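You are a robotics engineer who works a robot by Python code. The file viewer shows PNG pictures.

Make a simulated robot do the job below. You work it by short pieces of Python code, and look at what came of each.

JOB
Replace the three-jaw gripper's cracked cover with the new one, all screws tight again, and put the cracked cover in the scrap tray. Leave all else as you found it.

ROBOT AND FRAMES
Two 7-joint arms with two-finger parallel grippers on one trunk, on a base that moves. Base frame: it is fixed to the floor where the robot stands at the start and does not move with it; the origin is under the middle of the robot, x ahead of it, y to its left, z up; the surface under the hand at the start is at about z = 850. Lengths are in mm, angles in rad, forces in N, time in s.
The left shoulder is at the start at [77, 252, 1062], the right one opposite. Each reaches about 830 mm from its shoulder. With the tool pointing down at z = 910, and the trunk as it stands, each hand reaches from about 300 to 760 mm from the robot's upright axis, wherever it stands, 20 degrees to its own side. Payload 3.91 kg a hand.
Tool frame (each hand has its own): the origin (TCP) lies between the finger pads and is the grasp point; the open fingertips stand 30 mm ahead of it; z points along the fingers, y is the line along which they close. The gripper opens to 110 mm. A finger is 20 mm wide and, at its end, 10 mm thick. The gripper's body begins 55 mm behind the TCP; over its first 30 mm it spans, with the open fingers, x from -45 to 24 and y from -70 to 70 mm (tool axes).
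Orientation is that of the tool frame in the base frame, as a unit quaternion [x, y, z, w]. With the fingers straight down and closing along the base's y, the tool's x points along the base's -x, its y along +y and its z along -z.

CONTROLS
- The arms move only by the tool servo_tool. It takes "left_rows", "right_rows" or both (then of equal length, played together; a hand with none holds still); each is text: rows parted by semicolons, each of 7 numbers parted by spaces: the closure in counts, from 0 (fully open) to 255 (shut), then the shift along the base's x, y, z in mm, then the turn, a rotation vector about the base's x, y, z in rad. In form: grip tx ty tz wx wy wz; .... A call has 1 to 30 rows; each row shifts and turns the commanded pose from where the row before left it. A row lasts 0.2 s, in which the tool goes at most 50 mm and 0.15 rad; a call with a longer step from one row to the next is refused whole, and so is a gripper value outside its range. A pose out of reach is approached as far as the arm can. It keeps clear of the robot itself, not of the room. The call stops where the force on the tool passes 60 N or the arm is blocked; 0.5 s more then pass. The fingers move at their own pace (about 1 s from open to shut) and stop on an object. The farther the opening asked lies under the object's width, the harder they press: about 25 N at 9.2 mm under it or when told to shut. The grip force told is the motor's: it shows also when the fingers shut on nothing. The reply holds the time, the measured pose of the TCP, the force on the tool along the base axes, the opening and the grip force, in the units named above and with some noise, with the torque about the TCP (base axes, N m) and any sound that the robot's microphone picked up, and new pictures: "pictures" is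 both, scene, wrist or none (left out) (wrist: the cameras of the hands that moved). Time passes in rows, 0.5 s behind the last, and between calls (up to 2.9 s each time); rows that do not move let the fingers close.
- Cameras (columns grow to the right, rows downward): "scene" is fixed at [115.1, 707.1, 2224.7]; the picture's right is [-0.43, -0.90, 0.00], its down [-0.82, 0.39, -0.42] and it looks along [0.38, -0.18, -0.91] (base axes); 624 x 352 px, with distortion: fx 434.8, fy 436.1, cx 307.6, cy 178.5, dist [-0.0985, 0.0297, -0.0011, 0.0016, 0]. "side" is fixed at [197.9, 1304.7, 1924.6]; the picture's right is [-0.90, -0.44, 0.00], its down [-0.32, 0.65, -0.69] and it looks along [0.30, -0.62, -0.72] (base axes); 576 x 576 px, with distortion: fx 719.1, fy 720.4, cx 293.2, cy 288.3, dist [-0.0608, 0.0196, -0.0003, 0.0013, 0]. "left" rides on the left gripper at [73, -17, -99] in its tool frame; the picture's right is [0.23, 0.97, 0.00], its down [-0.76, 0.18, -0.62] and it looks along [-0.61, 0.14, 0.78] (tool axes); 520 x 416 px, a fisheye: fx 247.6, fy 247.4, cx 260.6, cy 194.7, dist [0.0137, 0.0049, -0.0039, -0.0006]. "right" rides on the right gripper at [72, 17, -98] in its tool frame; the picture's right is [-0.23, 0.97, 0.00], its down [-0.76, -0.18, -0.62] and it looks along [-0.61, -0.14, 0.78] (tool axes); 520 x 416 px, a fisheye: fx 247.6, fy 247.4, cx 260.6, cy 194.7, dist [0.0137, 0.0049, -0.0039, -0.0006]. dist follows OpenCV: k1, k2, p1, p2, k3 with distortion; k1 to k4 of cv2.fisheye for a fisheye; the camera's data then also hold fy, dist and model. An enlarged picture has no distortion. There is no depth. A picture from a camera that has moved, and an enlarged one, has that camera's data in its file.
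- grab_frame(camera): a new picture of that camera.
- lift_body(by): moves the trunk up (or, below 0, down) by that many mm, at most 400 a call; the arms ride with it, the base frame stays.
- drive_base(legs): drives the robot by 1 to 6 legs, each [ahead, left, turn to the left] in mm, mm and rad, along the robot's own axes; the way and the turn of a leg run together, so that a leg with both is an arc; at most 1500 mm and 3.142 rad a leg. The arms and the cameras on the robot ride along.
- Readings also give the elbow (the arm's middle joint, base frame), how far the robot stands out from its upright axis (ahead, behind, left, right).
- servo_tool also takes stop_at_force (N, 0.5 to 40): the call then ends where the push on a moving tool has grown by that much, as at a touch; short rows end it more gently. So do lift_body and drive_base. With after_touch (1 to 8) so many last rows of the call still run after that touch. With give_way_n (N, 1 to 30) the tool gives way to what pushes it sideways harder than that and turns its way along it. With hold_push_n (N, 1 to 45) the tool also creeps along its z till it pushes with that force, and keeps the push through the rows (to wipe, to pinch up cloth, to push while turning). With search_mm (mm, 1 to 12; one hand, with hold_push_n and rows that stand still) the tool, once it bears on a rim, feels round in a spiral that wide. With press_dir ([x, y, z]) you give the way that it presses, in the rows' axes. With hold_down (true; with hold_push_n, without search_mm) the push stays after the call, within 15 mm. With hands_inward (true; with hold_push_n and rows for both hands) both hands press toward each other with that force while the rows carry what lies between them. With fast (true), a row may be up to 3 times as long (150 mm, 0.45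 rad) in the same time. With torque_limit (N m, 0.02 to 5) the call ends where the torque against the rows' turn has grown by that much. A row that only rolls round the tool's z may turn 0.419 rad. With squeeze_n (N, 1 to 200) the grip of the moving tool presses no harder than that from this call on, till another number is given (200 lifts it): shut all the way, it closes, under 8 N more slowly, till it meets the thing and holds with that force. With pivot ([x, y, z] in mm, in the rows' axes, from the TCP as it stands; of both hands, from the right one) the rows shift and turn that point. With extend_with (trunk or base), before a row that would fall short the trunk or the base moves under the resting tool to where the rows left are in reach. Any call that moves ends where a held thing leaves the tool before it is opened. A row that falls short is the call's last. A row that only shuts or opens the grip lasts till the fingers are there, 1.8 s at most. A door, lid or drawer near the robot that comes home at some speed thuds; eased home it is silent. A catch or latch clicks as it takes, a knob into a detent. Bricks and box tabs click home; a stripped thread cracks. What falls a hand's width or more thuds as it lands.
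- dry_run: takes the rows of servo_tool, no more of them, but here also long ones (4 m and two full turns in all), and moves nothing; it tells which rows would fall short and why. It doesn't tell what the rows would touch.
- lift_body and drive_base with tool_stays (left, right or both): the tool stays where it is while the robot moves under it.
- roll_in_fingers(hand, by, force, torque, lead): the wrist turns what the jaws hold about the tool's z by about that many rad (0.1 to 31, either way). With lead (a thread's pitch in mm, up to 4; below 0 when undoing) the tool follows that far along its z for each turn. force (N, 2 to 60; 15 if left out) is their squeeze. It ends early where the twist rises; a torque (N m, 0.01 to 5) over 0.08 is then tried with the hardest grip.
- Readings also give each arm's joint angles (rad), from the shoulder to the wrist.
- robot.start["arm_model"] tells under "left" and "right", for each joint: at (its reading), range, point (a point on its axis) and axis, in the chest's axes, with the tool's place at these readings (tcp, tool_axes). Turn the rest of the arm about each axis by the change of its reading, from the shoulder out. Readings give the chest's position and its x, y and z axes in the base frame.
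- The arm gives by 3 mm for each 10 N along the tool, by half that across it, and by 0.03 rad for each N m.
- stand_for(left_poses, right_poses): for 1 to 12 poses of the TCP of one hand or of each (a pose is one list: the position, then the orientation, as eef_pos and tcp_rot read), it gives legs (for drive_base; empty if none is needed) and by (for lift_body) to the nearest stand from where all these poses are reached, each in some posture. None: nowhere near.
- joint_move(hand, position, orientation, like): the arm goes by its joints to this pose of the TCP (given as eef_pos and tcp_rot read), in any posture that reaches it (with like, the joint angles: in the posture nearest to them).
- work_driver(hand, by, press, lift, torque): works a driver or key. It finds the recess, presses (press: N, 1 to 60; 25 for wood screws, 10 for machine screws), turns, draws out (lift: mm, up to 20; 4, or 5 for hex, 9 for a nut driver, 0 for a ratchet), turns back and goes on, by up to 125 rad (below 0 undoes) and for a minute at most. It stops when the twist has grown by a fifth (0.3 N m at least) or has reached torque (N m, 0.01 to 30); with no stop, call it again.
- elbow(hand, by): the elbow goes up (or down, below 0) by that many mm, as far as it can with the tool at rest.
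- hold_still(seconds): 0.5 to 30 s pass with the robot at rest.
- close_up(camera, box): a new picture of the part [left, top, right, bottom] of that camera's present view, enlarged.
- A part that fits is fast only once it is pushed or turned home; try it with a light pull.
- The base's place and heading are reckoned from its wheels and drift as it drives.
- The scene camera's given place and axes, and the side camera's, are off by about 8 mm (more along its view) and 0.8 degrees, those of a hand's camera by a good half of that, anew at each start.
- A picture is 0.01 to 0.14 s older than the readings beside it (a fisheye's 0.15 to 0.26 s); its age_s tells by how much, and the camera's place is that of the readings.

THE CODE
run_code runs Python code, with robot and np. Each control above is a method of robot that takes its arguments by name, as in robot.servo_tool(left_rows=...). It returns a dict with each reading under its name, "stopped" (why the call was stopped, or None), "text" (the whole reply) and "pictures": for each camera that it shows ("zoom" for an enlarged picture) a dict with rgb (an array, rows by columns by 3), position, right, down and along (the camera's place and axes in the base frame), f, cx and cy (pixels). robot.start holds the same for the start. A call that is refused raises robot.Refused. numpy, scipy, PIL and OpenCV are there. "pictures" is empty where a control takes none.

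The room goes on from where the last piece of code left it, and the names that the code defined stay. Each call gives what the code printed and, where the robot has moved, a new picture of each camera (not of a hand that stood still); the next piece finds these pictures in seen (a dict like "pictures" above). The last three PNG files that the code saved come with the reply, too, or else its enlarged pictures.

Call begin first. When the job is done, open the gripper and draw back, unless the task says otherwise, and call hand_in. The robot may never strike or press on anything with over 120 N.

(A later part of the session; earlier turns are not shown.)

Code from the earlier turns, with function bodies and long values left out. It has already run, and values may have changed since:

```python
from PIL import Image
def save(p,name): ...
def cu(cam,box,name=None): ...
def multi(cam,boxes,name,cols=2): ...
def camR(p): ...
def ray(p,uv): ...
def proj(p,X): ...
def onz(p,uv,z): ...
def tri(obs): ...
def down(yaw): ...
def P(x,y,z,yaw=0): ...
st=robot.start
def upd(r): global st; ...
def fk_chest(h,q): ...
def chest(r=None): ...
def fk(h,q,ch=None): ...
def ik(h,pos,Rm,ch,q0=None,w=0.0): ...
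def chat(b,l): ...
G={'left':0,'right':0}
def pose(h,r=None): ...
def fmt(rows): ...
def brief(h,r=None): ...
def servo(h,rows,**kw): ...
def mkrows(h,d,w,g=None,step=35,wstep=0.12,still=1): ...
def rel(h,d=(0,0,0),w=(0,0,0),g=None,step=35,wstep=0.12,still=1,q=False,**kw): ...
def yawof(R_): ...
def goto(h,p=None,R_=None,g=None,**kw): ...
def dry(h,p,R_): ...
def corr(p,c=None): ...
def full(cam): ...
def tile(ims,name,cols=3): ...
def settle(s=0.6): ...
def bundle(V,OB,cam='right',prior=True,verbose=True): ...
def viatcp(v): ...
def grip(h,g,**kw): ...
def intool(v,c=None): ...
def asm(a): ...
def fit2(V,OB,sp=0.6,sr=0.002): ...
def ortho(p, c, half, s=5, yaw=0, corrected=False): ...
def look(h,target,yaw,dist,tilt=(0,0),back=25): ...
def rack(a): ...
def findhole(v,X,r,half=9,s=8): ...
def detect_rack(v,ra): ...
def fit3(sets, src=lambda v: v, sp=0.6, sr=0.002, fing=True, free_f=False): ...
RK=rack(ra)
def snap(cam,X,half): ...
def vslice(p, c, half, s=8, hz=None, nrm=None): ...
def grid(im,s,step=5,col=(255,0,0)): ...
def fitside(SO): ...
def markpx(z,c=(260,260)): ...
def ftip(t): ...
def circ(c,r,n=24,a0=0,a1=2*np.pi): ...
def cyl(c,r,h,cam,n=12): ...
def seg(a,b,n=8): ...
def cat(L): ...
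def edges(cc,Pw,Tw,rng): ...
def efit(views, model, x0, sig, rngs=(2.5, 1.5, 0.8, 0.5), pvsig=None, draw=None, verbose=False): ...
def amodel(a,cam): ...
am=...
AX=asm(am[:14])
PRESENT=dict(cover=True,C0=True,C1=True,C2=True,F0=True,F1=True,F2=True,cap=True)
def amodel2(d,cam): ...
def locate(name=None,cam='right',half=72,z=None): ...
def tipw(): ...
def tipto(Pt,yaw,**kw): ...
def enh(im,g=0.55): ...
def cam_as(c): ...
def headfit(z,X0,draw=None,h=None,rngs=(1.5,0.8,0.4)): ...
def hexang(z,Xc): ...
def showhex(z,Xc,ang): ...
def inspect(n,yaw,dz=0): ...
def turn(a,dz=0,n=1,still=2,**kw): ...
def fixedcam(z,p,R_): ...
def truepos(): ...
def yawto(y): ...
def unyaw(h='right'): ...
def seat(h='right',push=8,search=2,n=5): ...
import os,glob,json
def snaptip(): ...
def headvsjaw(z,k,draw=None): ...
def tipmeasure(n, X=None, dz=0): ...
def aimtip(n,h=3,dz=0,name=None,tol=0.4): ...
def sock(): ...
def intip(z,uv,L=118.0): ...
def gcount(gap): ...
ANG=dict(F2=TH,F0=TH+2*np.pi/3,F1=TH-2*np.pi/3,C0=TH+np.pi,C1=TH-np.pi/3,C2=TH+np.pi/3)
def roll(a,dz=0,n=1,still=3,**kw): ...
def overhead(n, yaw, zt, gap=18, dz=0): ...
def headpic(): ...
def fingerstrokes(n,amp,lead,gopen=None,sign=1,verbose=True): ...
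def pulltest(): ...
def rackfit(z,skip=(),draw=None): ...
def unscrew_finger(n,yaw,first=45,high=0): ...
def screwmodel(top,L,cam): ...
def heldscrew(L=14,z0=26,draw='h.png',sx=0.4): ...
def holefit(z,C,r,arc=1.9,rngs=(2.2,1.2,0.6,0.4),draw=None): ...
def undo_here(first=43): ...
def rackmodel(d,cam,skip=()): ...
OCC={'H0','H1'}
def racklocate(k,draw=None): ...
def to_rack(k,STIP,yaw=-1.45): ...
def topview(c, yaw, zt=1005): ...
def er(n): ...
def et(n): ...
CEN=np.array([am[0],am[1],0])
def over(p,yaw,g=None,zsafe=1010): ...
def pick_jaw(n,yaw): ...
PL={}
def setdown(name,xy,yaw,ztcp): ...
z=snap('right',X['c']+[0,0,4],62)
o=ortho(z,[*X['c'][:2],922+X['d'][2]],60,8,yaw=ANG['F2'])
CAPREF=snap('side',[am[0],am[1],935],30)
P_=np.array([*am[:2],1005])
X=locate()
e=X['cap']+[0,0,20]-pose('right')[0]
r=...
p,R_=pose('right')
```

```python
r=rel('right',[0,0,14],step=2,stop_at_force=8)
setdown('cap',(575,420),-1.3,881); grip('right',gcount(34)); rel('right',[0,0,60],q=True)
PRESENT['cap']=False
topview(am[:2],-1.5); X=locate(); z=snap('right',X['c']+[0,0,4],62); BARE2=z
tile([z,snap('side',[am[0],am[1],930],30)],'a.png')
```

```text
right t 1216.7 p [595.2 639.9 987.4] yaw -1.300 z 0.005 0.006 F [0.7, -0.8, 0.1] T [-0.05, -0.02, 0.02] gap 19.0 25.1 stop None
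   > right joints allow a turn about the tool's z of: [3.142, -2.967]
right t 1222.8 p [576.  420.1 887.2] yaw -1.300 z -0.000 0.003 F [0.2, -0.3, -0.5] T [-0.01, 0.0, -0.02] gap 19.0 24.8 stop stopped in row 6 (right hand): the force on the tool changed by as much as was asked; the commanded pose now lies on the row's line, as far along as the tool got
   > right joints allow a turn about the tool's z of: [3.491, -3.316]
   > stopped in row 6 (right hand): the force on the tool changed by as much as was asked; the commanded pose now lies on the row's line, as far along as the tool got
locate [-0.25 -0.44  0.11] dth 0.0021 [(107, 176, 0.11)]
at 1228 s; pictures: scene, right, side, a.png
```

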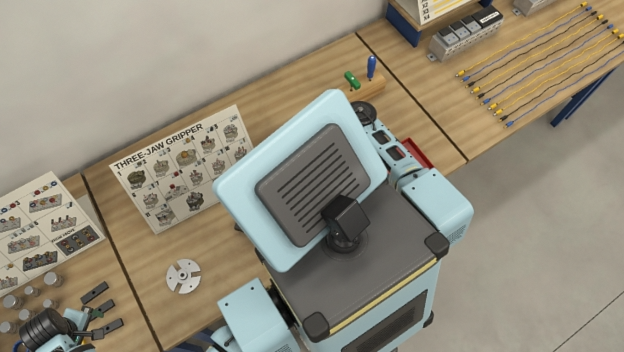

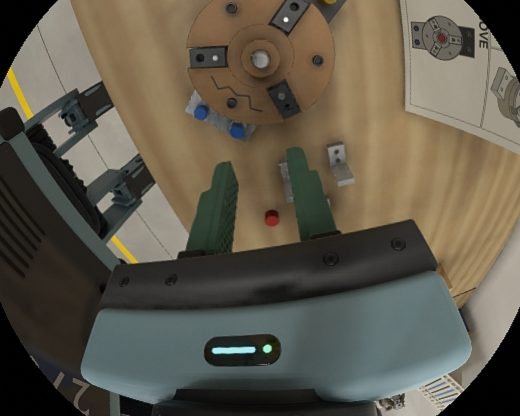

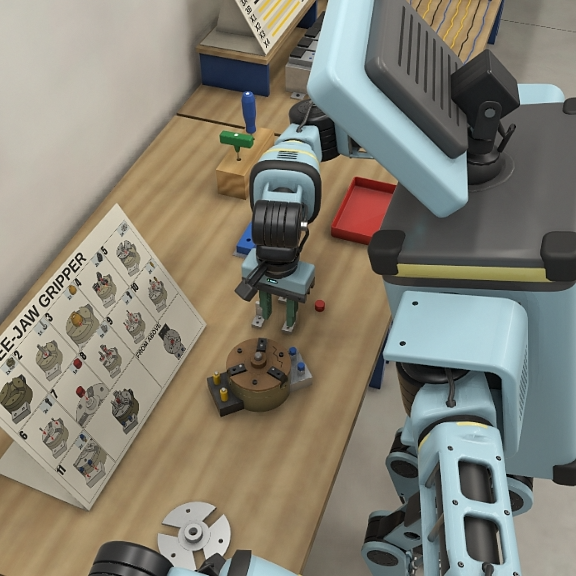

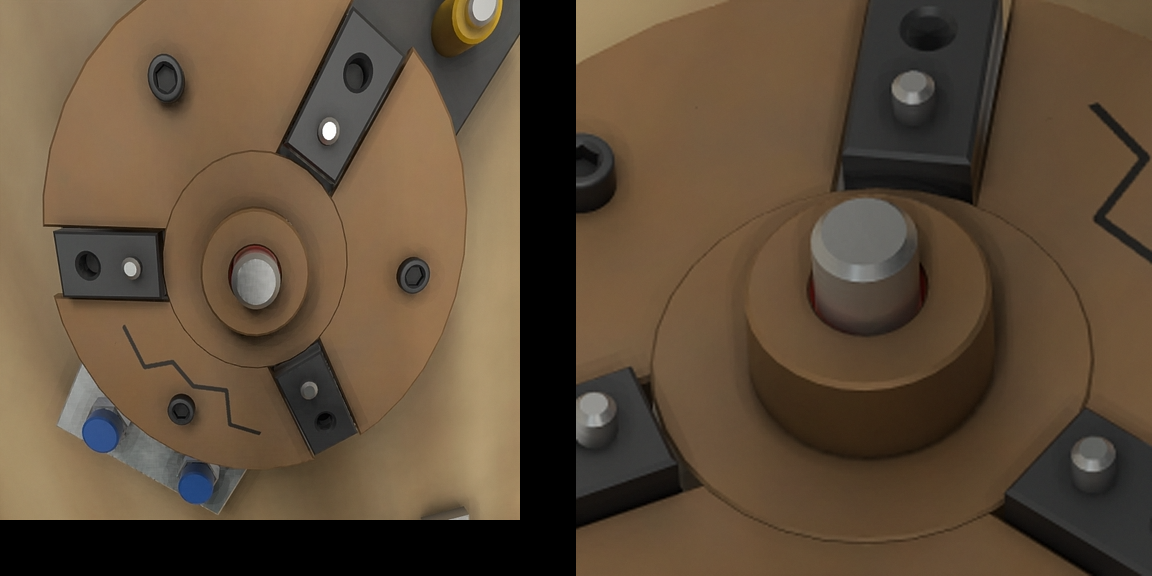

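```python
def strokes2(n,amp,lead,sign=1,gopen=None):
    gopen=gopen or gcount(14); dz=sign*lead*2*amp/2/np.pi; k=int(np.ceil(2*amp/0.4)); log=[]
    for i in range(n):
        rows=[[255,0,0,0,0,0,0]]*2+[[255,0,0,0,0,0,sign*2*amp/k]]*k+[[255,0,0,0,0,0,0]]
        r=servo('right',rows); F=r['right_wrist_force']; T=r['right_ft_torque'][2]; gap=r['right_finger_gap']; hd=[l for l in r['text'].split('\n') if 'heard' in l or 'reach' in l]
        rows=[[gopen,0,0,0,0,0,0]]*2+[[gopen,0,0,0,0,0,-sign*2*amp/k]]*k+[[gopen,0,0,dz,0,0,0]]
        r2=servo('right',rows); hd+=[l for l in r2['text'].split('\n') if 'heard' in l or 'reach' in l]; log.append('%.0f,%.0f,%.0f/%.2f/%.1f'%(*F,T,gap)+(str(hd) if hd else ''))
        if r['stopped'] or r2['stopped'] or np.linalg.norm(F)>15 or np.linalg.norm(r2['right_wrist_force'])>6 or gap<5.5:
            print(log); print('HALT',r['stopped'],r2['stopped'],r2['right_wrist_force']); return False
    print(log); return True
def undo_cover(n,yaw,first,lead=0.15,maxk=10):
    H,X=overhead(n,yaw,917.5)
    e=X[n]-pose('right')[0]; rel('right',[e[0],e[1],0],q=True)
    r=rel('right',[0,0,-15],step=1,stop_at_force=4,still=0,q=True); 
    assert r['stopped'] and abs(pose('right')[0][2]-948)<2.5
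    rel('right',[0,0,1.0],g=gcount(14),q=True); PRESENT[n]=False
    A=1.0; roll(-A,n=3,still=0); ok=strokes2(first,A,lead); roll(A,n=3,still=1)
    for k in range(maxk):
        if not ok: return False
        if pulltest(): print('free after strokes',first+2*k); return True
        roll(-A,n=3,still=0); ok=strokes2(2,A,0.8 if first+2*k>=17 else lead); roll(A,n=3,still=1)
    return False
ok=undo_cover('C2',-1.3,15,maxk=6); brief('right')
p,R_=pose('right'); tile([enh(snap('right',p+R_.apply([0,0,33]),16)['rgb']),enh(snap('side',AX['C2'],22)['rgb'])],'a.png')
```

```text
locate [-0.26 -0.03  0.05] dth 0.0003 [(93, 176, 0.09)]
head off [ 0.02 -0.12  0.  ] hex 27.1 [(32, 32, 0.05)]
right t 1235.0 p [581.8 678.9 948.3] yaw -1.300 z 0.004 -0.001 F [0.1, -0.7, 0.1] T [-0.03, -0.01, -0.01] gap 17.8 0.0 stop stopped in row 12 (right hand): the force on the tool changed by as much as was asked; the commanded pose now lies on the row's line, as far along as the tool got
   > right joints allow a turn about the tool's z of: [3.142, -2.967]
   > stopped in row 12 (right hand): the force on the tool changed by as much as was asked; the commanded pose now lies on the row's line, as far along as the tool got
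yaw -2.298 z 950.2 F [0.3, -0.5, 0.0] T [0.02, -0.03, 0.0] gap 13.9 0.1  
['0,-1,1/0.00/7.4', '0,0,1/-0.02/7.0', '1,0,4/0.01/7.2', '0,-0,5/-0.01/7.5', '1,-1,3/-0.03/7.3', '0,1,1/-0.01/6.8', '1,0,3/0.00/7.1', '1,-0,1/0.02/6.6', '-0,0,1/-0.04/7.0', '0,-1,1/0.00/7.4', '1,0,1/-0.04/7.4', '0,-1,-0/0.01/7.0', '0,0,1/-0.01/7.4', '0,1,1/0.04/7.2', '-2,1,0/0.03/7.2']
yaw -1.300 z 949.5 F [0.2, 0.0, 0.7] T [0.0, 0.02, -0.01] gap 13.2 0.1  
  pull 1.5 Fz -6.0 gap 7.4;
yaw -2.301 z 949.7 F [0.1, 0.2, -0.2] T [-0.01, -0.05, 0.03] gap 13.1 0.0  
['0,-0,-0/-0.02/7.2', '0,0,0/0.00/7.3']
yaw -1.297 z 948.7 F [-0.4, 0.1, 0.5] T [-0.01, 0.01, -0.01] gap 14.1 0.0  
  pull 1.5 Fz 0.3 gap 7.0;  pull 2.5 Fz -0.2 gap 7.0;  pull 4.0 Fz -0.1 gap 7.0;
free after strokes 17
right t 1319.2 p [581.3 679.2 952.8] yaw -1.300 z 0.003 -0.002 F [0.1, 0.0, -0.1] T [0.0, -0.03, 0.0] gap 7.0 24.8 stop None
   > right joints allow a turn about the tool's z of: [3.142, -2.967]
at 1319 s; pictures: scene, right, side, a.png
```

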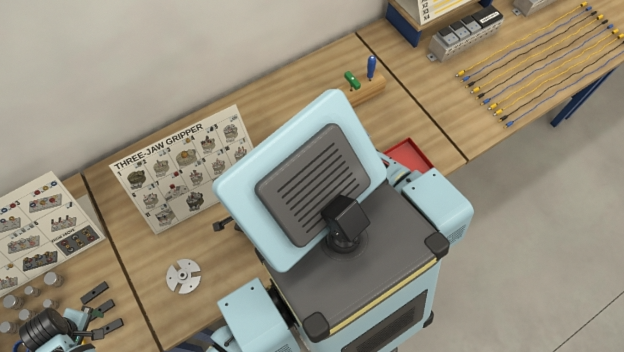

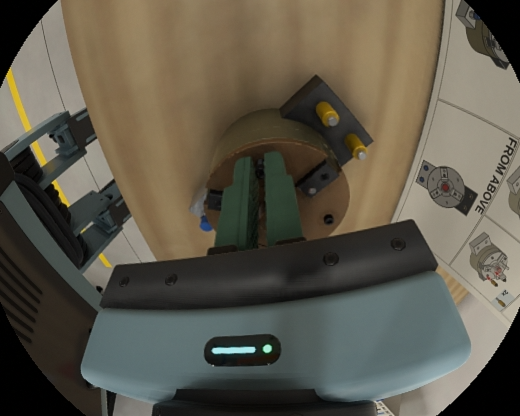

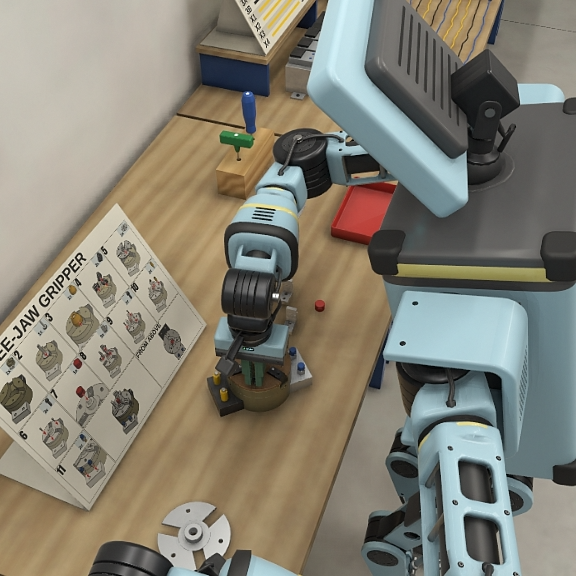

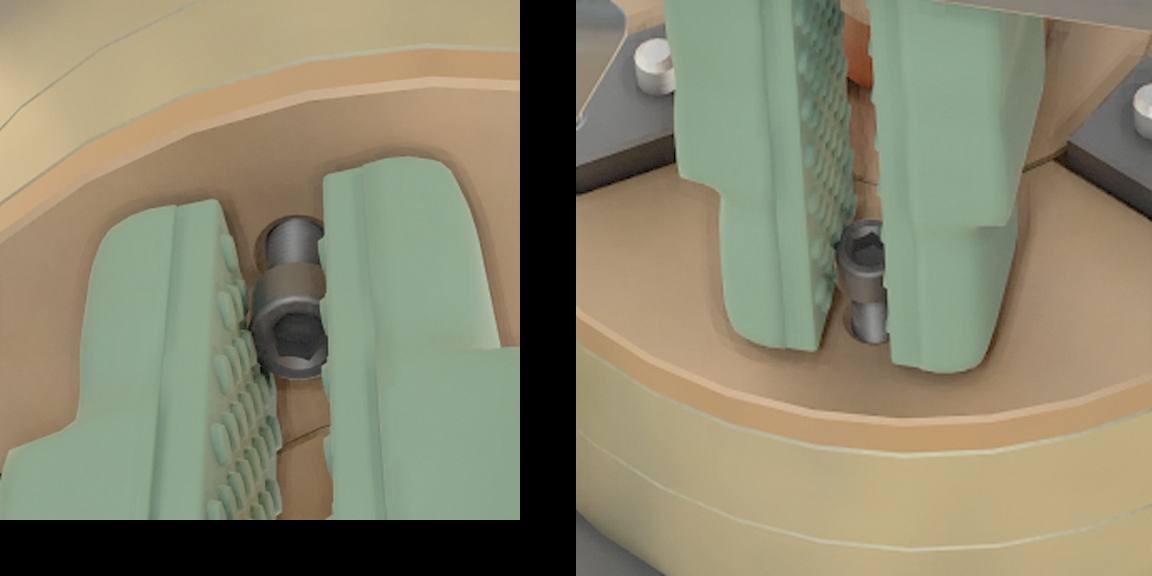

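```python
rel('right',[0,0,14],step=3,stop_at_force=4,q=True); rel('right',[0,0,45],q=True)
goto('right',[700,400,1000],-1.3,q=True); settle(0.5); brief('right')
p,R_=pose('right'); zs=snap('side',p+R_.apply([0,0,33]),22)
STIP=heldscrew(L=11,z0=23)
tile([Image.open('h.png'),enh(zs['rgb'],0.8)],'a.png'); os.remove('h.png')
```

```text
right t 1324.3 p [701.4 398.2 998. ] yaw -1.300 z 0.006 0.001 F [0.5, -0.4, 0.0] T [0.01, 0.02, 0.01] gap 7.0 25.3 stop None
held screw [-0.16 -0.12 26.51 12.04] [(28, 40, 0.04)]
at 1324 s; pictures: scene, right, side, a.png
```

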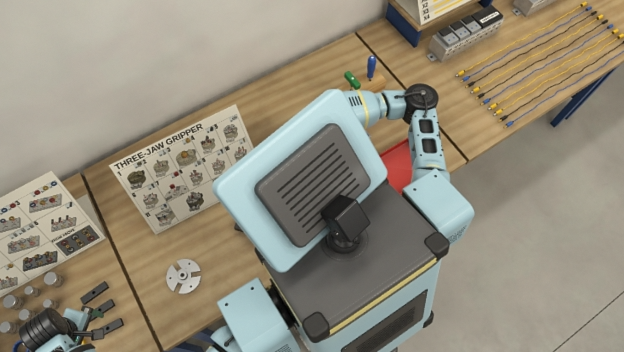

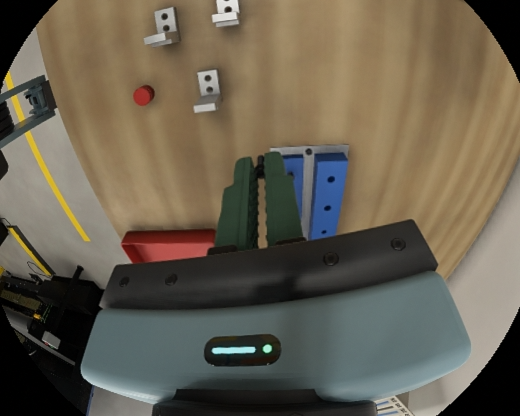

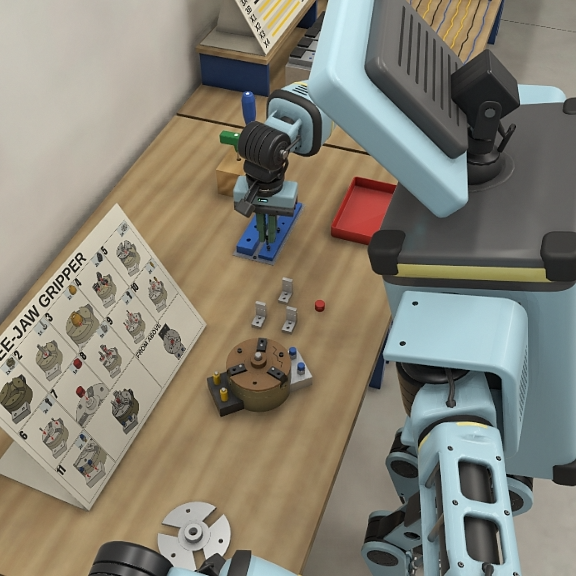

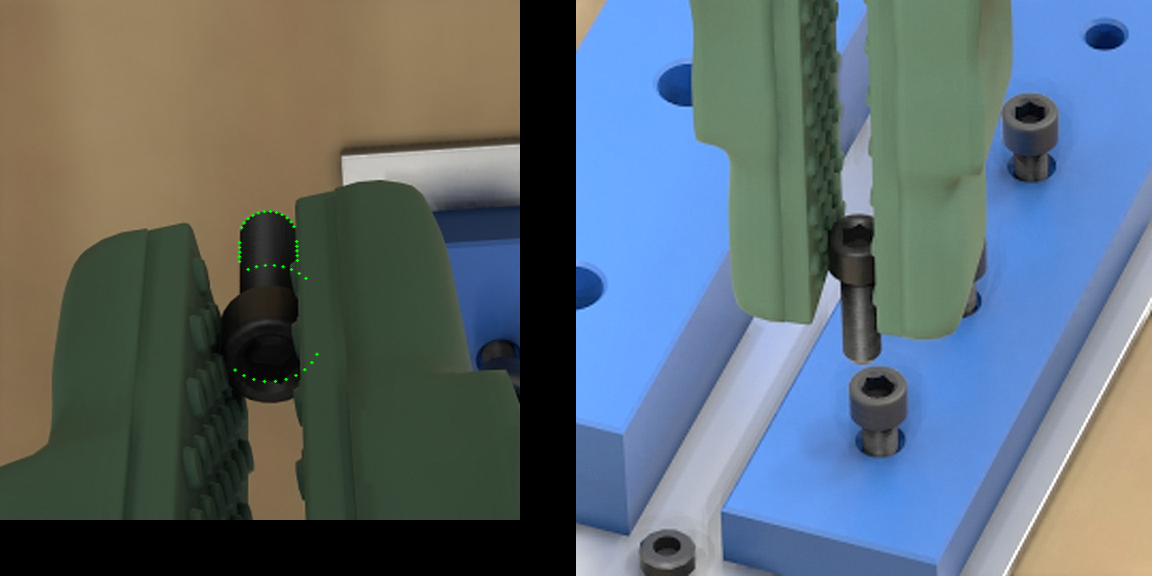

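```python
def to_rack(k,STIP,yaw=-1.45):
    C=RK[k]; R_=down(yaw)
    goto('right',C+[0,0,45]-R_.apply(STIP),yaw,q=True); goto('right',C+[0,0,11]-R_.apply(STIP),yaw,stop_at_force=4,q=True); settle(0.5)
    C2=racklocate(k); p,R_=pose('right'); e=C2-(p+R_.apply(STIP)); print('e',e)
    rel('right',[e[0],e[1],e[2]+2],q=True,still=2,step=5)
    z=snap('right',C,22)
    r=rel('right',[0,0,-16],step=1,stop_at_force=3,still=0,q=True); settle(0.5); tz=(pose('right')[0]+pose('right')[1].apply(STIP))[2]; print('tip z',tz)
    to_rack.ims=[enh(z['rgb'],0.8),enh(snap('side',C,22)['rgb'],0.8)]
    if tz<855.5:
        OCC.add(k); grip('right',gcount(16)); rel('right',[0,0,40],q=True); goto('right',[720,400,1010],-1.3,q=True); return True
    return False
def carry_to_rack(k):
    rel('right',[0,0,14],step=3,stop_at_force=4,q=True); rel('right',[0,0,45],q=True)
    over([700,440,1000],-1.3,zsafe=1000); settle(0.5)
    return to_rack(k,heldscrew(L=14.8,z0=23.5,draw=None))
ok=to_rack('H3',heldscrew(L=14.8,z0=23.5,draw=None)); ims=list(to_rack.ims)
if ok:
    ok=undo_cover('C0',-0.6,17,maxk=4)
    if ok: ok=carry_to_rack('H4'); ims+=to_rack.ims
print(ok); tile(ims,'a.png',2)
```

```text
held screw [-0.1  -0.08 23.34 15.09] [(32, 40, 0.02)]
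rack [ 0.83 -0.16  0.31  0.  ] [(77, 140, 0.05)]
e [  0.6    0.04 -10.81]
right t 1332.4 p [750.1 236.  895.1] yaw -1.446 z 0.001 0.001 F [-0.2, 0.0, 0.5] T [-0.04, 0.0, 0.01] gap 7.0 25.6 stop stopped in row 13 (right hand): the force on the tool changed by as much as was asked; the commanded pose now lies on the row's line, as far along as the tool got
   > right joints allow a turn about the tool's z of: [3.84, -2.269]
   > stopped in row 13 (right hand): the force on the tool changed by as much as was asked; the commanded pose now lies on the row's line, as far along as the tool got
tip z 851.671744203584
locate [ 0.06  0.62 -0.76] dth 0.0015 [(95, 160, 0.15)]
head off [ 0.18 -0.03  0.  ] hex -10.7 [(32, 32, 0.06)]
right t 1344.5 p [568.6 605.7 948.9] yaw -0.601 z 0.005 0.003 F [-0.2, -0.4, 0.3] T [0.0, -0.01, 0.01] gap 18.2 0.1 stop stopped in row 11 (right hand): the force on the tool changed by as much as was asked; the commanded pose now lies on the row's line, as far along as the tool got
   > right joints allow a turn about the tool's z of: [3.665, -2.443]
   > stopped in row 11 (right hand): the force on the tool changed by as much as was asked; the commanded pose now lies on the row's line, as far along as the tool got
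yaw -1.602 z 949.9 F [0.4, -0.7, 0.5] T [-0.02, -0.03, 0.01] gap 14.3 0.1  
['0,0,-1/-0.01/6.3', '1,-0,3/-0.03/6.2', '1,-1,0/0.01/6.8', '-1,1,1/-0.01/7.0', '0,0,1/-0.03/7.4', '1,0,1/-0.06/7.2', '0,0,0/-0.03/7.4', '0,1,0/0.02/7.3', '0,-1,2/0.01/7.2', '0,1,1/0.03/7.3', '-0,-0,0/-0.01/7.5', '1,1,0/0.01/7.0', '0,0,1/0.00/7.0', '-2,1,0/0.00/7.0', '-0,-0,0/-0.02/7.1', '-1,-1,1/0.00/6.7', '-1,0,0/-0.03/7.2']
yaw -0.597 z 949.5 F [0.1, -0.1, -0.2] T [0.0, -0.03, -0.01] gap 14.2 0.1  
  pull 1.5 Fz 0.3 gap 7.3;  pull 2.5 Fz 0.2 gap 7.3;  pull 4.0 Fz 0.0 gap 7.3;
free after strokes 17
held screw [-0.23 -0.15 23.55 15.08] [(33, 40, 0.03)]
rack [ 0.76  0.19  0.46 -0.  ] [(61, 120, 0.05)]
e [ -0.09   0.79 -11.15]
right t 1437.1 p [753.9 207.4 895.2] yaw -1.453 z -0.001 0.001 F [-0.3, -0.3, 0.0] T [-0.03, 0.01, -0.02] gap 7.3 25.0 stop stopped in row 14 (right hand): the force on the tool changed by as much as was asked; the commanded pose now lies on the row's line, as far along as the tool got
   > right joints allow a turn about the tool's z of: [3.84, -2.094]
   > stopped in row 14 (right hand): the force on the tool changed by as much as was asked; the commanded pose now lies on the row's line, as far along as the tool got
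tip z 851.5657911940284
True
at 1441 s; pictures: scene, right, side, a.png
```

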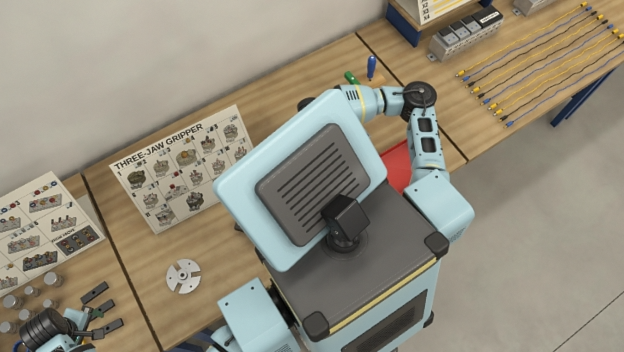

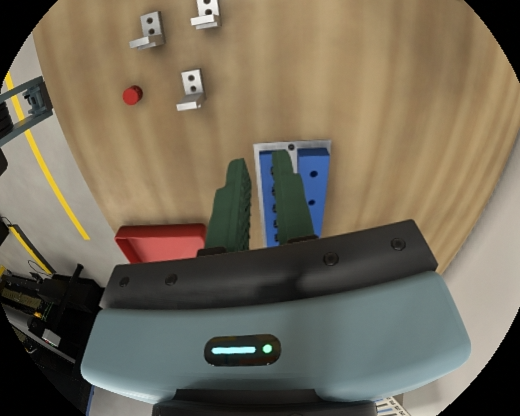

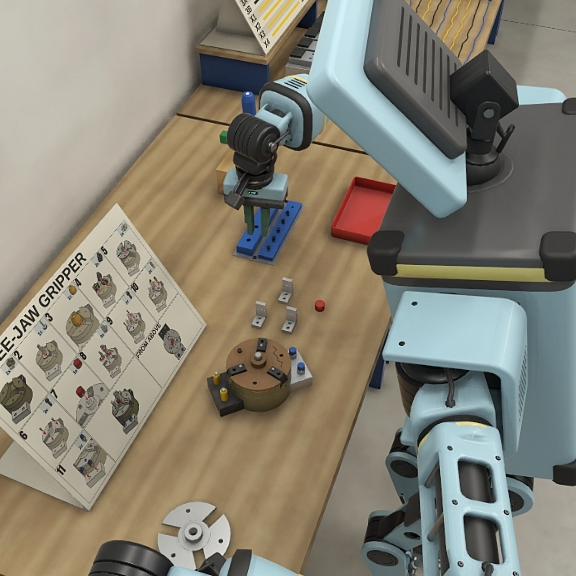

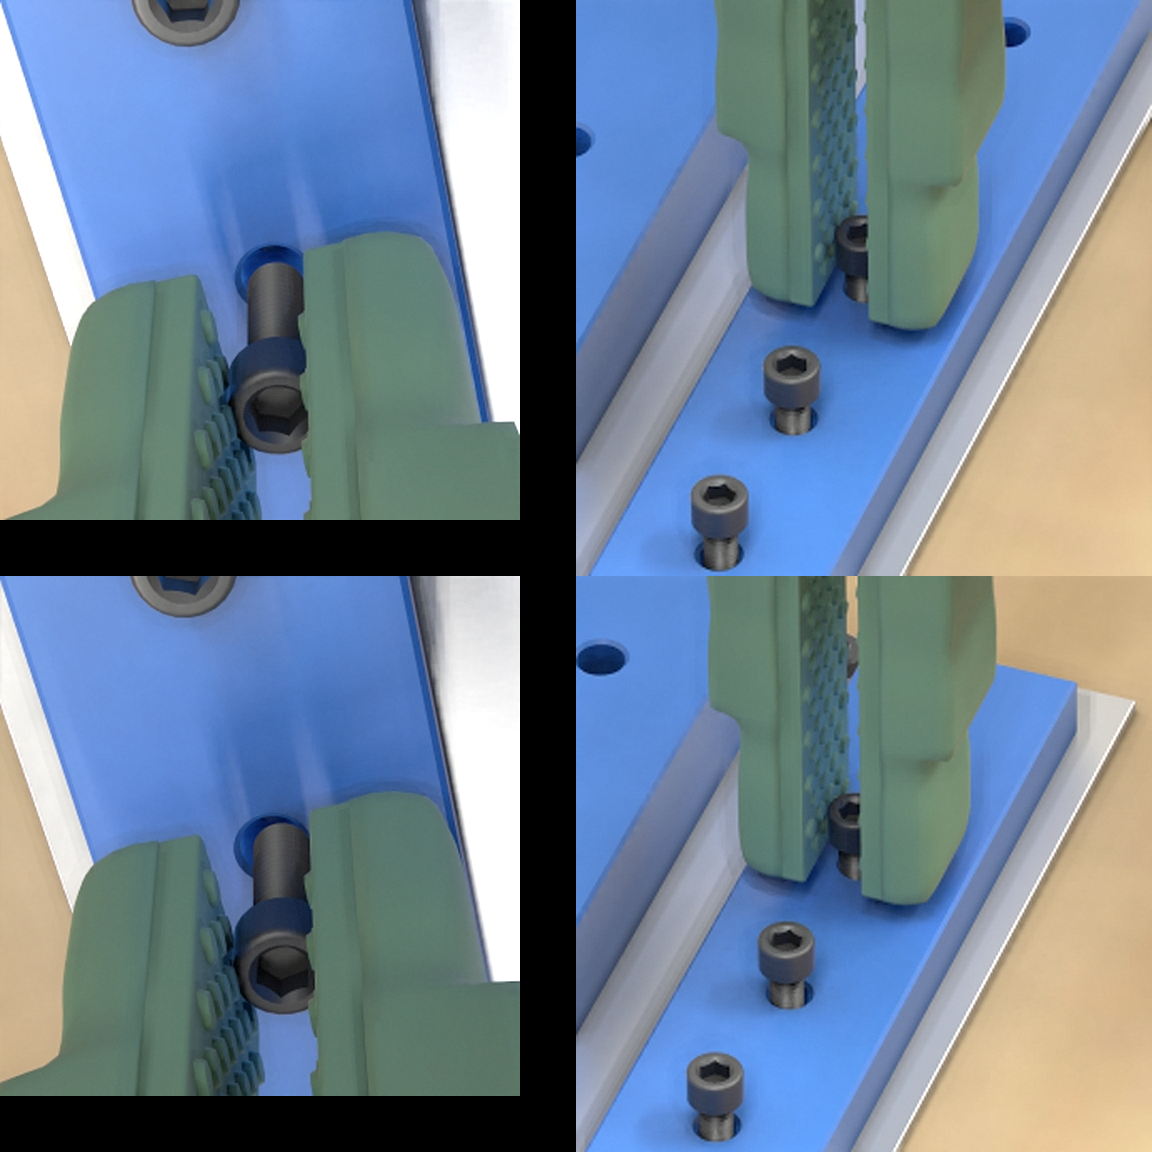

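```python
ok=undo_cover('C1',-2.3,17,maxk=4)
if ok: ok=carry_to_rack('H5')
print(ok)
topview(am[:2],-1.5); X=locate(); z=snap('right',X['c']+[0,0,4],62); BARE3=z
tile(to_rack.ims+[z,snap('side',[am[0],am[1],925],62)],'a.png',2)
```

```text
locate [-0.36 -0.11 -0.44] dth -0.0017 [(64, 144, 0.06)]
head off [-0.68 -0.3   0.  ] hex -11.4 [(31, 32, 0.07)]
right t 1449.5 p [638.1 631.7 948.2] yaw -2.295 z 0.000 0.000 F [-0.3, -0.6, 3.2] T [0.03, 0.09, 0.01] gap 18.4 0.1 stop stopped in row 12 (right hand): the force on the tool changed by as much as was asked; the commanded pose now lies on the row's line, as far along as the tool got
   > right joints allow a turn about the tool's z of: [2.269, -3.84]
   > stopped in row 12 (right hand): the force on the tool changed by as much as was asked; the commanded pose now lies on the row's line, as far along as the tool got
yaw -3.298 z 949.4 F [-0.1, -0.3, -0.3] T [0.0, 0.02, -0.01] gap 13.2 0.1  
['1,-1,3/-0.05/6.3', '-0,-0,0/-0.03/6.5', '-1,-1,3/0.01/6.2', '0,0,-1/-0.02/6.9', '0,-0,0/0.01/7.0', '1,-0,3/-0.03/7.1', '-2,-0,1/-0.02/7.4', '-2,0,0/-0.02/7.3', '-2,1,0/0.01/7.6', '-0,-1,2/-0.08/7.1', '-1,-0,4/0.02/7.4', '-3,1,-0/-0.02/7.0', '-1,0,0/0.03/6.8', '1,-1,0/-0.01/7.0', '-2,1,1/0.01/6.7', '1,1,-0/0.00/6.8', '-0,0,-0/-0.01/7.1']
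yaw -2.292 z 950.8 F [-0.2, -0.9, 0.0] T [-0.02, 0.01, -0.02] gap 14.2 0.0  
  pull 1.5 Fz 1.3 gap 7.3;  pull 2.5 Fz -0.6 gap 7.3;  pull 4.0 Fz 0.4 gap 7.3;
free after strokes 17
held screw [-0.15 -0.16 24.37 14.91] [(33, 40, 0.02)]
rack [ 0.04  0.88  0.35 -0.  ] [(58, 100, 0.05)]
e [-0.48  0.29 -9.51]
right t 1542.5 p [755.2 176.2 895.6] yaw -1.449 z 0.003 0.000 F [0.2, 0.4, 0.7] T [0.0, 0.02, -0.02] gap 7.3 24.9 stop stopped in row 13 (right hand): the force on the tool changed by as much as was asked; the commanded pose now lies on the row's line, as far along as the tool got
   > right joints allow a turn about the tool's z of: [3.84, -1.92]
   > stopped in row 13 (right hand): the force on the tool changed by as much as was asked; the commanded pose now lies on the row's line, as far along as the tool got
tip z 851.3141931548114
True
locate [-0.48  0.69  0.11] dth 0.0047 [(79, 128, 0.12)]
at 1550 s; pictures: scene, right, side, a.png
```

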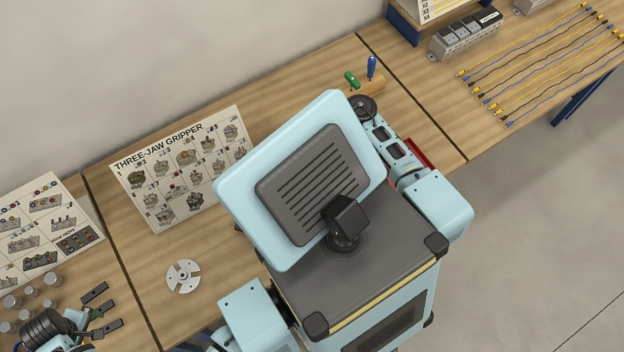

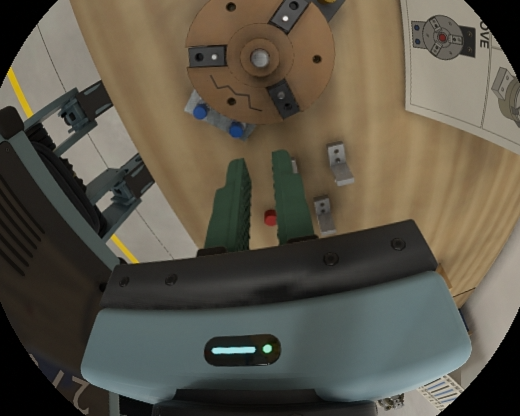

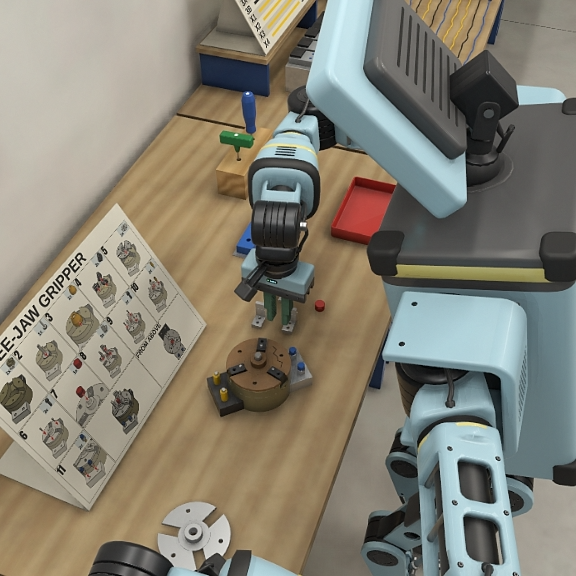

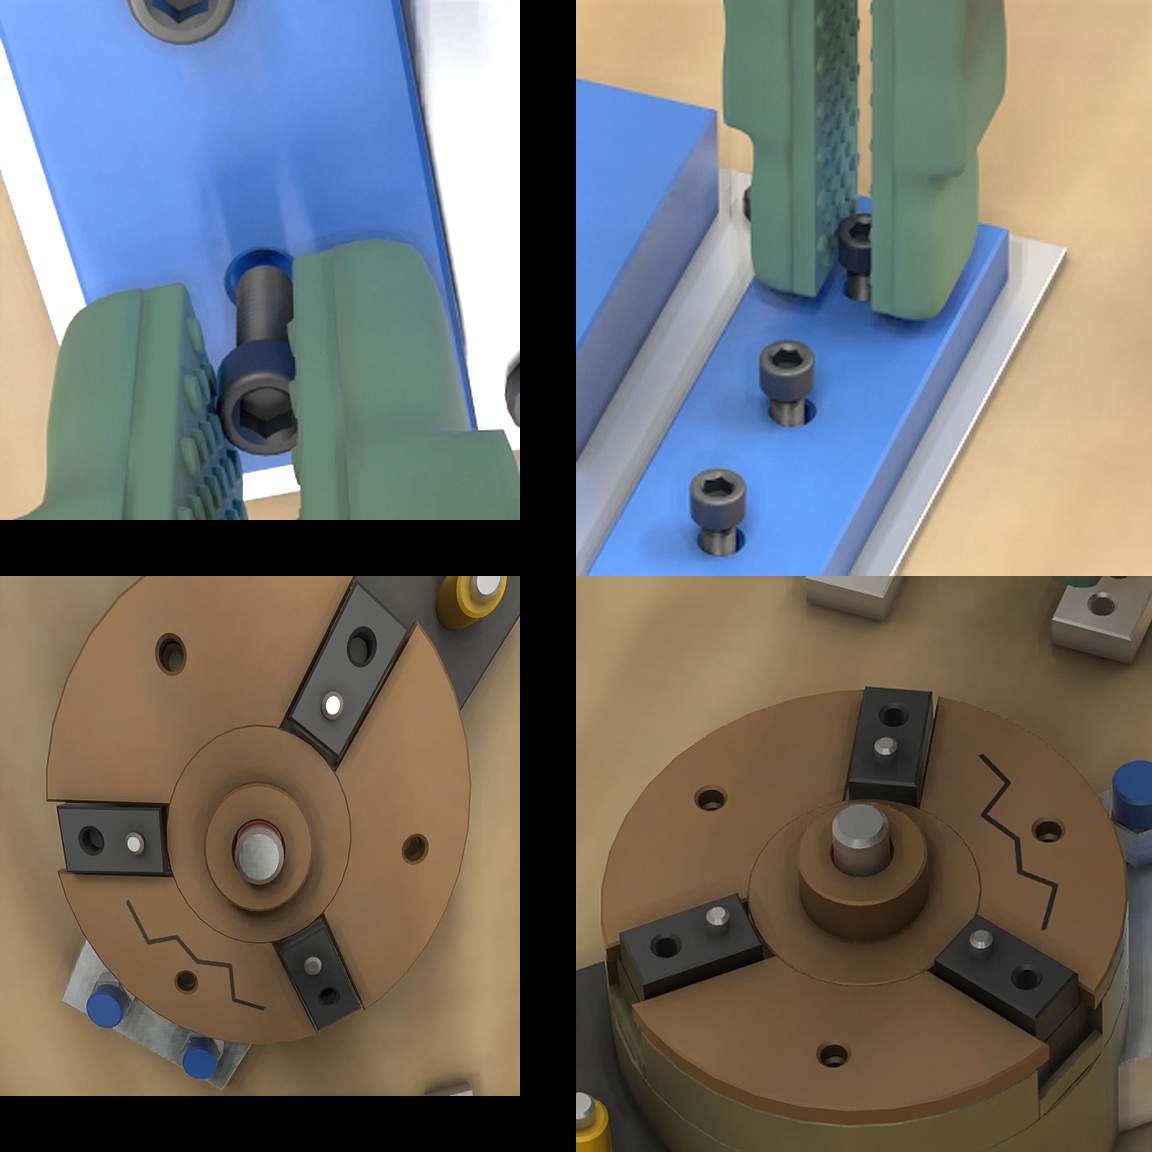

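```python
over([*am[:2],1005],-1.45,gcount(38),1005); settle(0.5); X=locate()
e=np.array([*X['c'][:2],X['c'][2]+36])-pose('right')[0]; print(e)
rel('right',[e[0],e[1],0],q=True); r=rel('right',[0,0,e[2]],step=5,stop_at_force=5,q=True); assert not r['stopped']
grip('right',255); settle(0.5); brief('right'); COVZ=pose('right')[0].copy()
for i in range(4):
    r=rel('right',[0,0,1.5],still=3,q=True); print(i+1,r['right_wrist_force'],r['right_eef_pos'],r['right_finger_gap'],[l for l in r['text'].split('\n') if 'heard' in l])
    if r['right_wrist_force'][2]<-9: break
p,R_=pose('right'); tile([enh(snap('right',p+R_.apply([0,0,30]),50)['rgb'],0.8),snap('side',[am[0],am[1],925],62)],'a.png')
```

```text
locate [-0.05  1.22 -1.26] dth 0.0031 [(81, 128, 0.11)]
[  0.37  -1.43 -50.99]
right t 1555.7 p [596.2 638.2 956.7] yaw -1.452 z -0.004 -0.002 F [0.8, 0.0, 0.4] T [0.02, 0.01, 0.01] gap 38.3 0.1 stop stopped in row 12 (right hand): the force on the tool changed by as much as was asked; the commanded pose now lies on the row's line, as far along as the tool got
   > right joints allow a turn about the tool's z of: [2.967, -3.142]
   > stopped in row 12 (right hand): the force on the tool changed by as much as was asked; the commanded pose now lies on the row's line, as far along as the tool got
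Traceback (most recent call last):
  File "code91", line 4, in <module>
    rel('right',[e[0],e[1],0],q=True); r=rel('right',[0,0,e[2]],step=5,stop_at_force=5,q=True); assert not r['stopped']
                                                                                                       ^^^^^^^^^^^^^^^^
AssertionError
at 1556 s; pictures: scene, right, side, 1744_zoom.png
```

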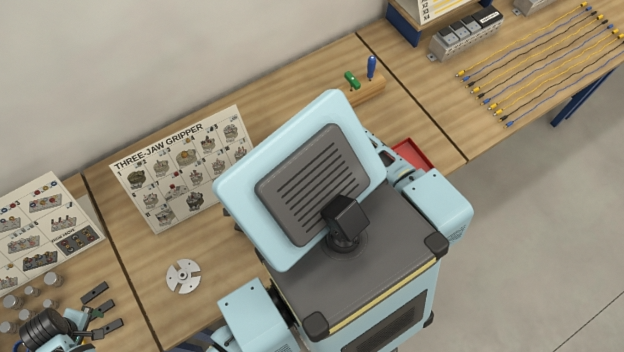

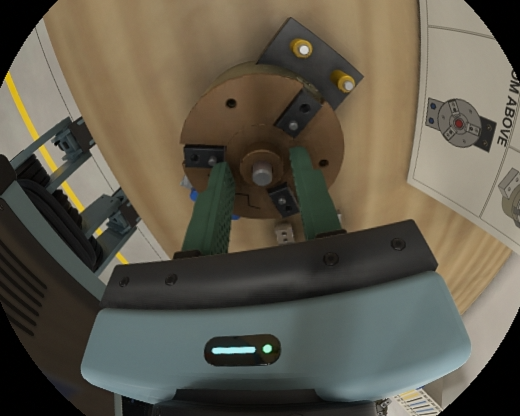

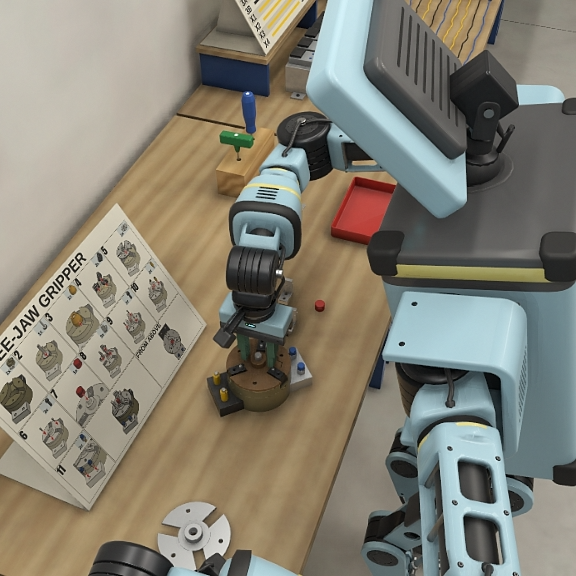

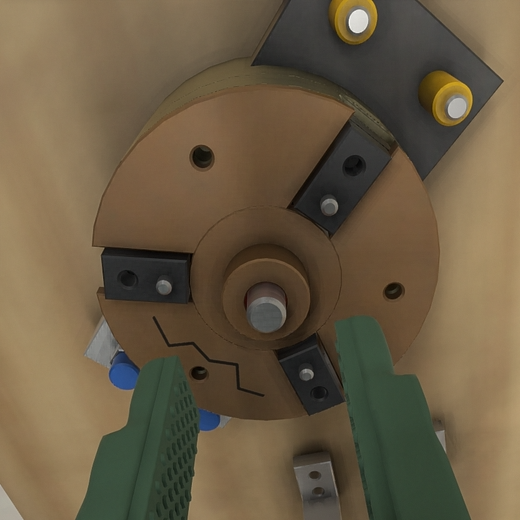

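```python
rel('right',[0,0,4],q=True); rel('right',w=[0,0,ANG['F1']-unyaw()],g=gcount(33),q=True); settle(0.5); X=locate()
e=np.array([*X['c'][:2],X['c'][2]+36])-pose('right')[0]; print(e)
rel('right',[e[0],e[1],0],q=True); r=rel('right',[0,0,e[2]],step=1.5,stop_at_force=4,q=True)
grip('right',255); settle(0.5); brief('right'); COVZ=pose('right')[0].copy()
for i in range(4):
    r=rel('right',[0,0,1.5],still=3,q=True); print(i+1,r['right_wrist_force'],r['right_eef_pos'],r['right_finger_gap'],[l for l in r['text'].split('\n') if 'heard' in l])
    if r['right_wrist_force'][2]<-9: break
p,R_=pose('right'); tile([enh(snap('right',p+R_.apply([0,0,30]),50)['rgb'],0.8),snap('side',[am[0],am[1],925],62)],'a.png')
```

```text
locate [-1.16  1.51 -1.17] dth 0.0030 [(64, 128, 0.11)]
[ 0.16  0.76 -8.2 ]
right t 1560.8 p [596.5 639.9 952.8] yaw -1.243 z -0.004 -0.002 F [-0.1, -0.2, -0.2] T [0.01, -0.06, 0.01] gap 27.6 25.1 stop None
1 [-0.2, -0.1, -2.1] [596.5, 639.9, 952.8] 27.6 []
2 [0.3, 0.5, -4.7] [596.1, 639.1, 955.1] 27.6 []
3 [0.3, 0.4, -5.4] [597.4, 638.7, 955.6] 27.6 []
4 [0.4, 1.0, -5.5] [595.6, 639.2, 957.9] 27.6 []
at 1564 s; pictures: scene, right, side, a.png
```

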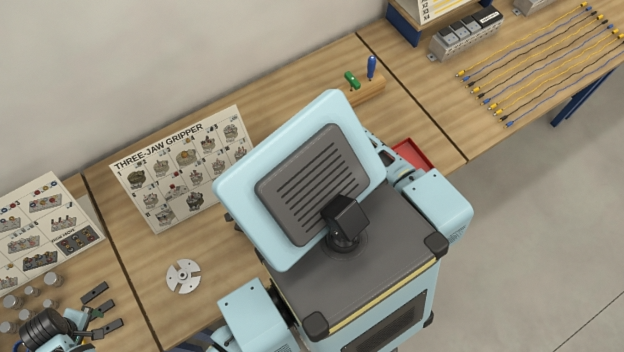

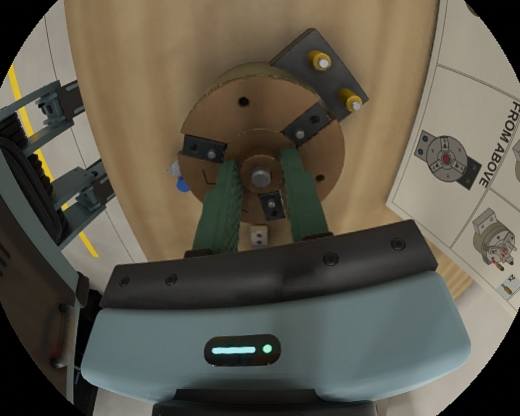

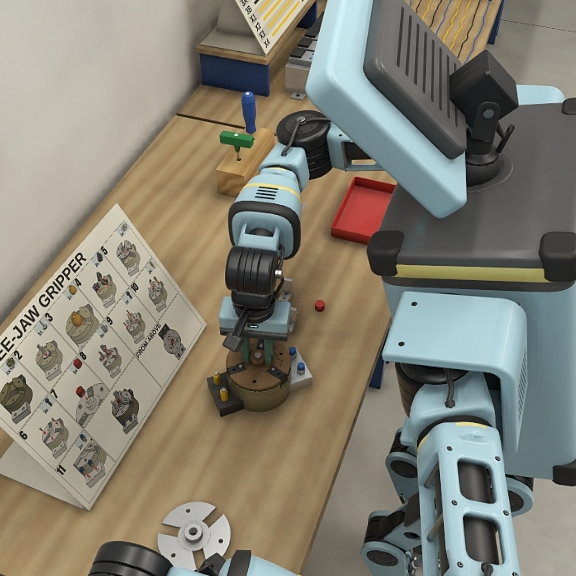

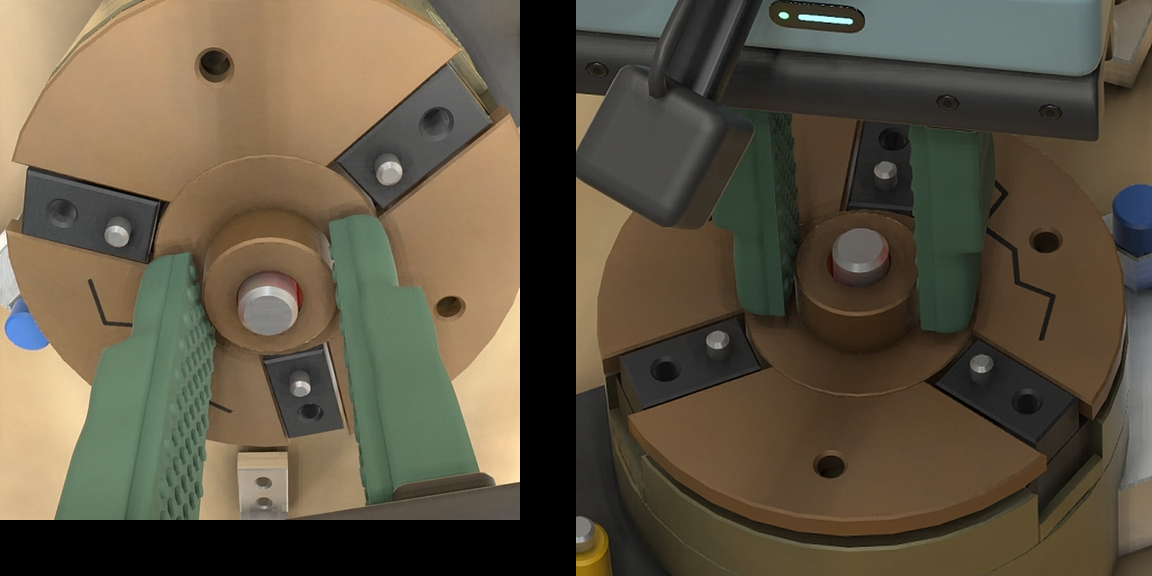

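```python
ims=[]
for i in range(6):
    r=rel('right',[0,0,3],step=1,still=3,q=True); print(i+1,r['right_wrist_force'],r['right_eef_pos'],r['right_finger_gap'],[l for l in r['text'].split('\n') if 'heard' in l])
    if i%2==1 or r['right_wrist_force'][2]<-10: ims.append(snap('side',[am[0],am[1],930],45))
    if r['right_wrist_force'][2]<-10: break
p,R_=pose('right'); tile(ims+[enh(snap('right',p+R_.apply([0,0,30]),25)['rgb'],0.8)],'a.png',2)
```

```text
1 [0.2, -0.6, -4.6] [597.3, 639.6, 960.0] 27.6 []
2 [1.3, 0.7, -4.5] [595.3, 640.2, 963.4] 27.6 []
3 [0.1, -0.4, -5.3] [595.7, 638.8, 965.5] 27.6 []
4 [1.0, 0.1, -4.4] [595.4, 638.1, 971.3] 27.6 []
5 [-0.2, -0.4, -4.8] [595.7, 640.2, 974.6] 27.6 []
6 [0.1, -0.8, -5.1] [596.6, 640.2, 976.6] 27.6 []
at 1572 s; pictures: scene, right, side, a.png
```

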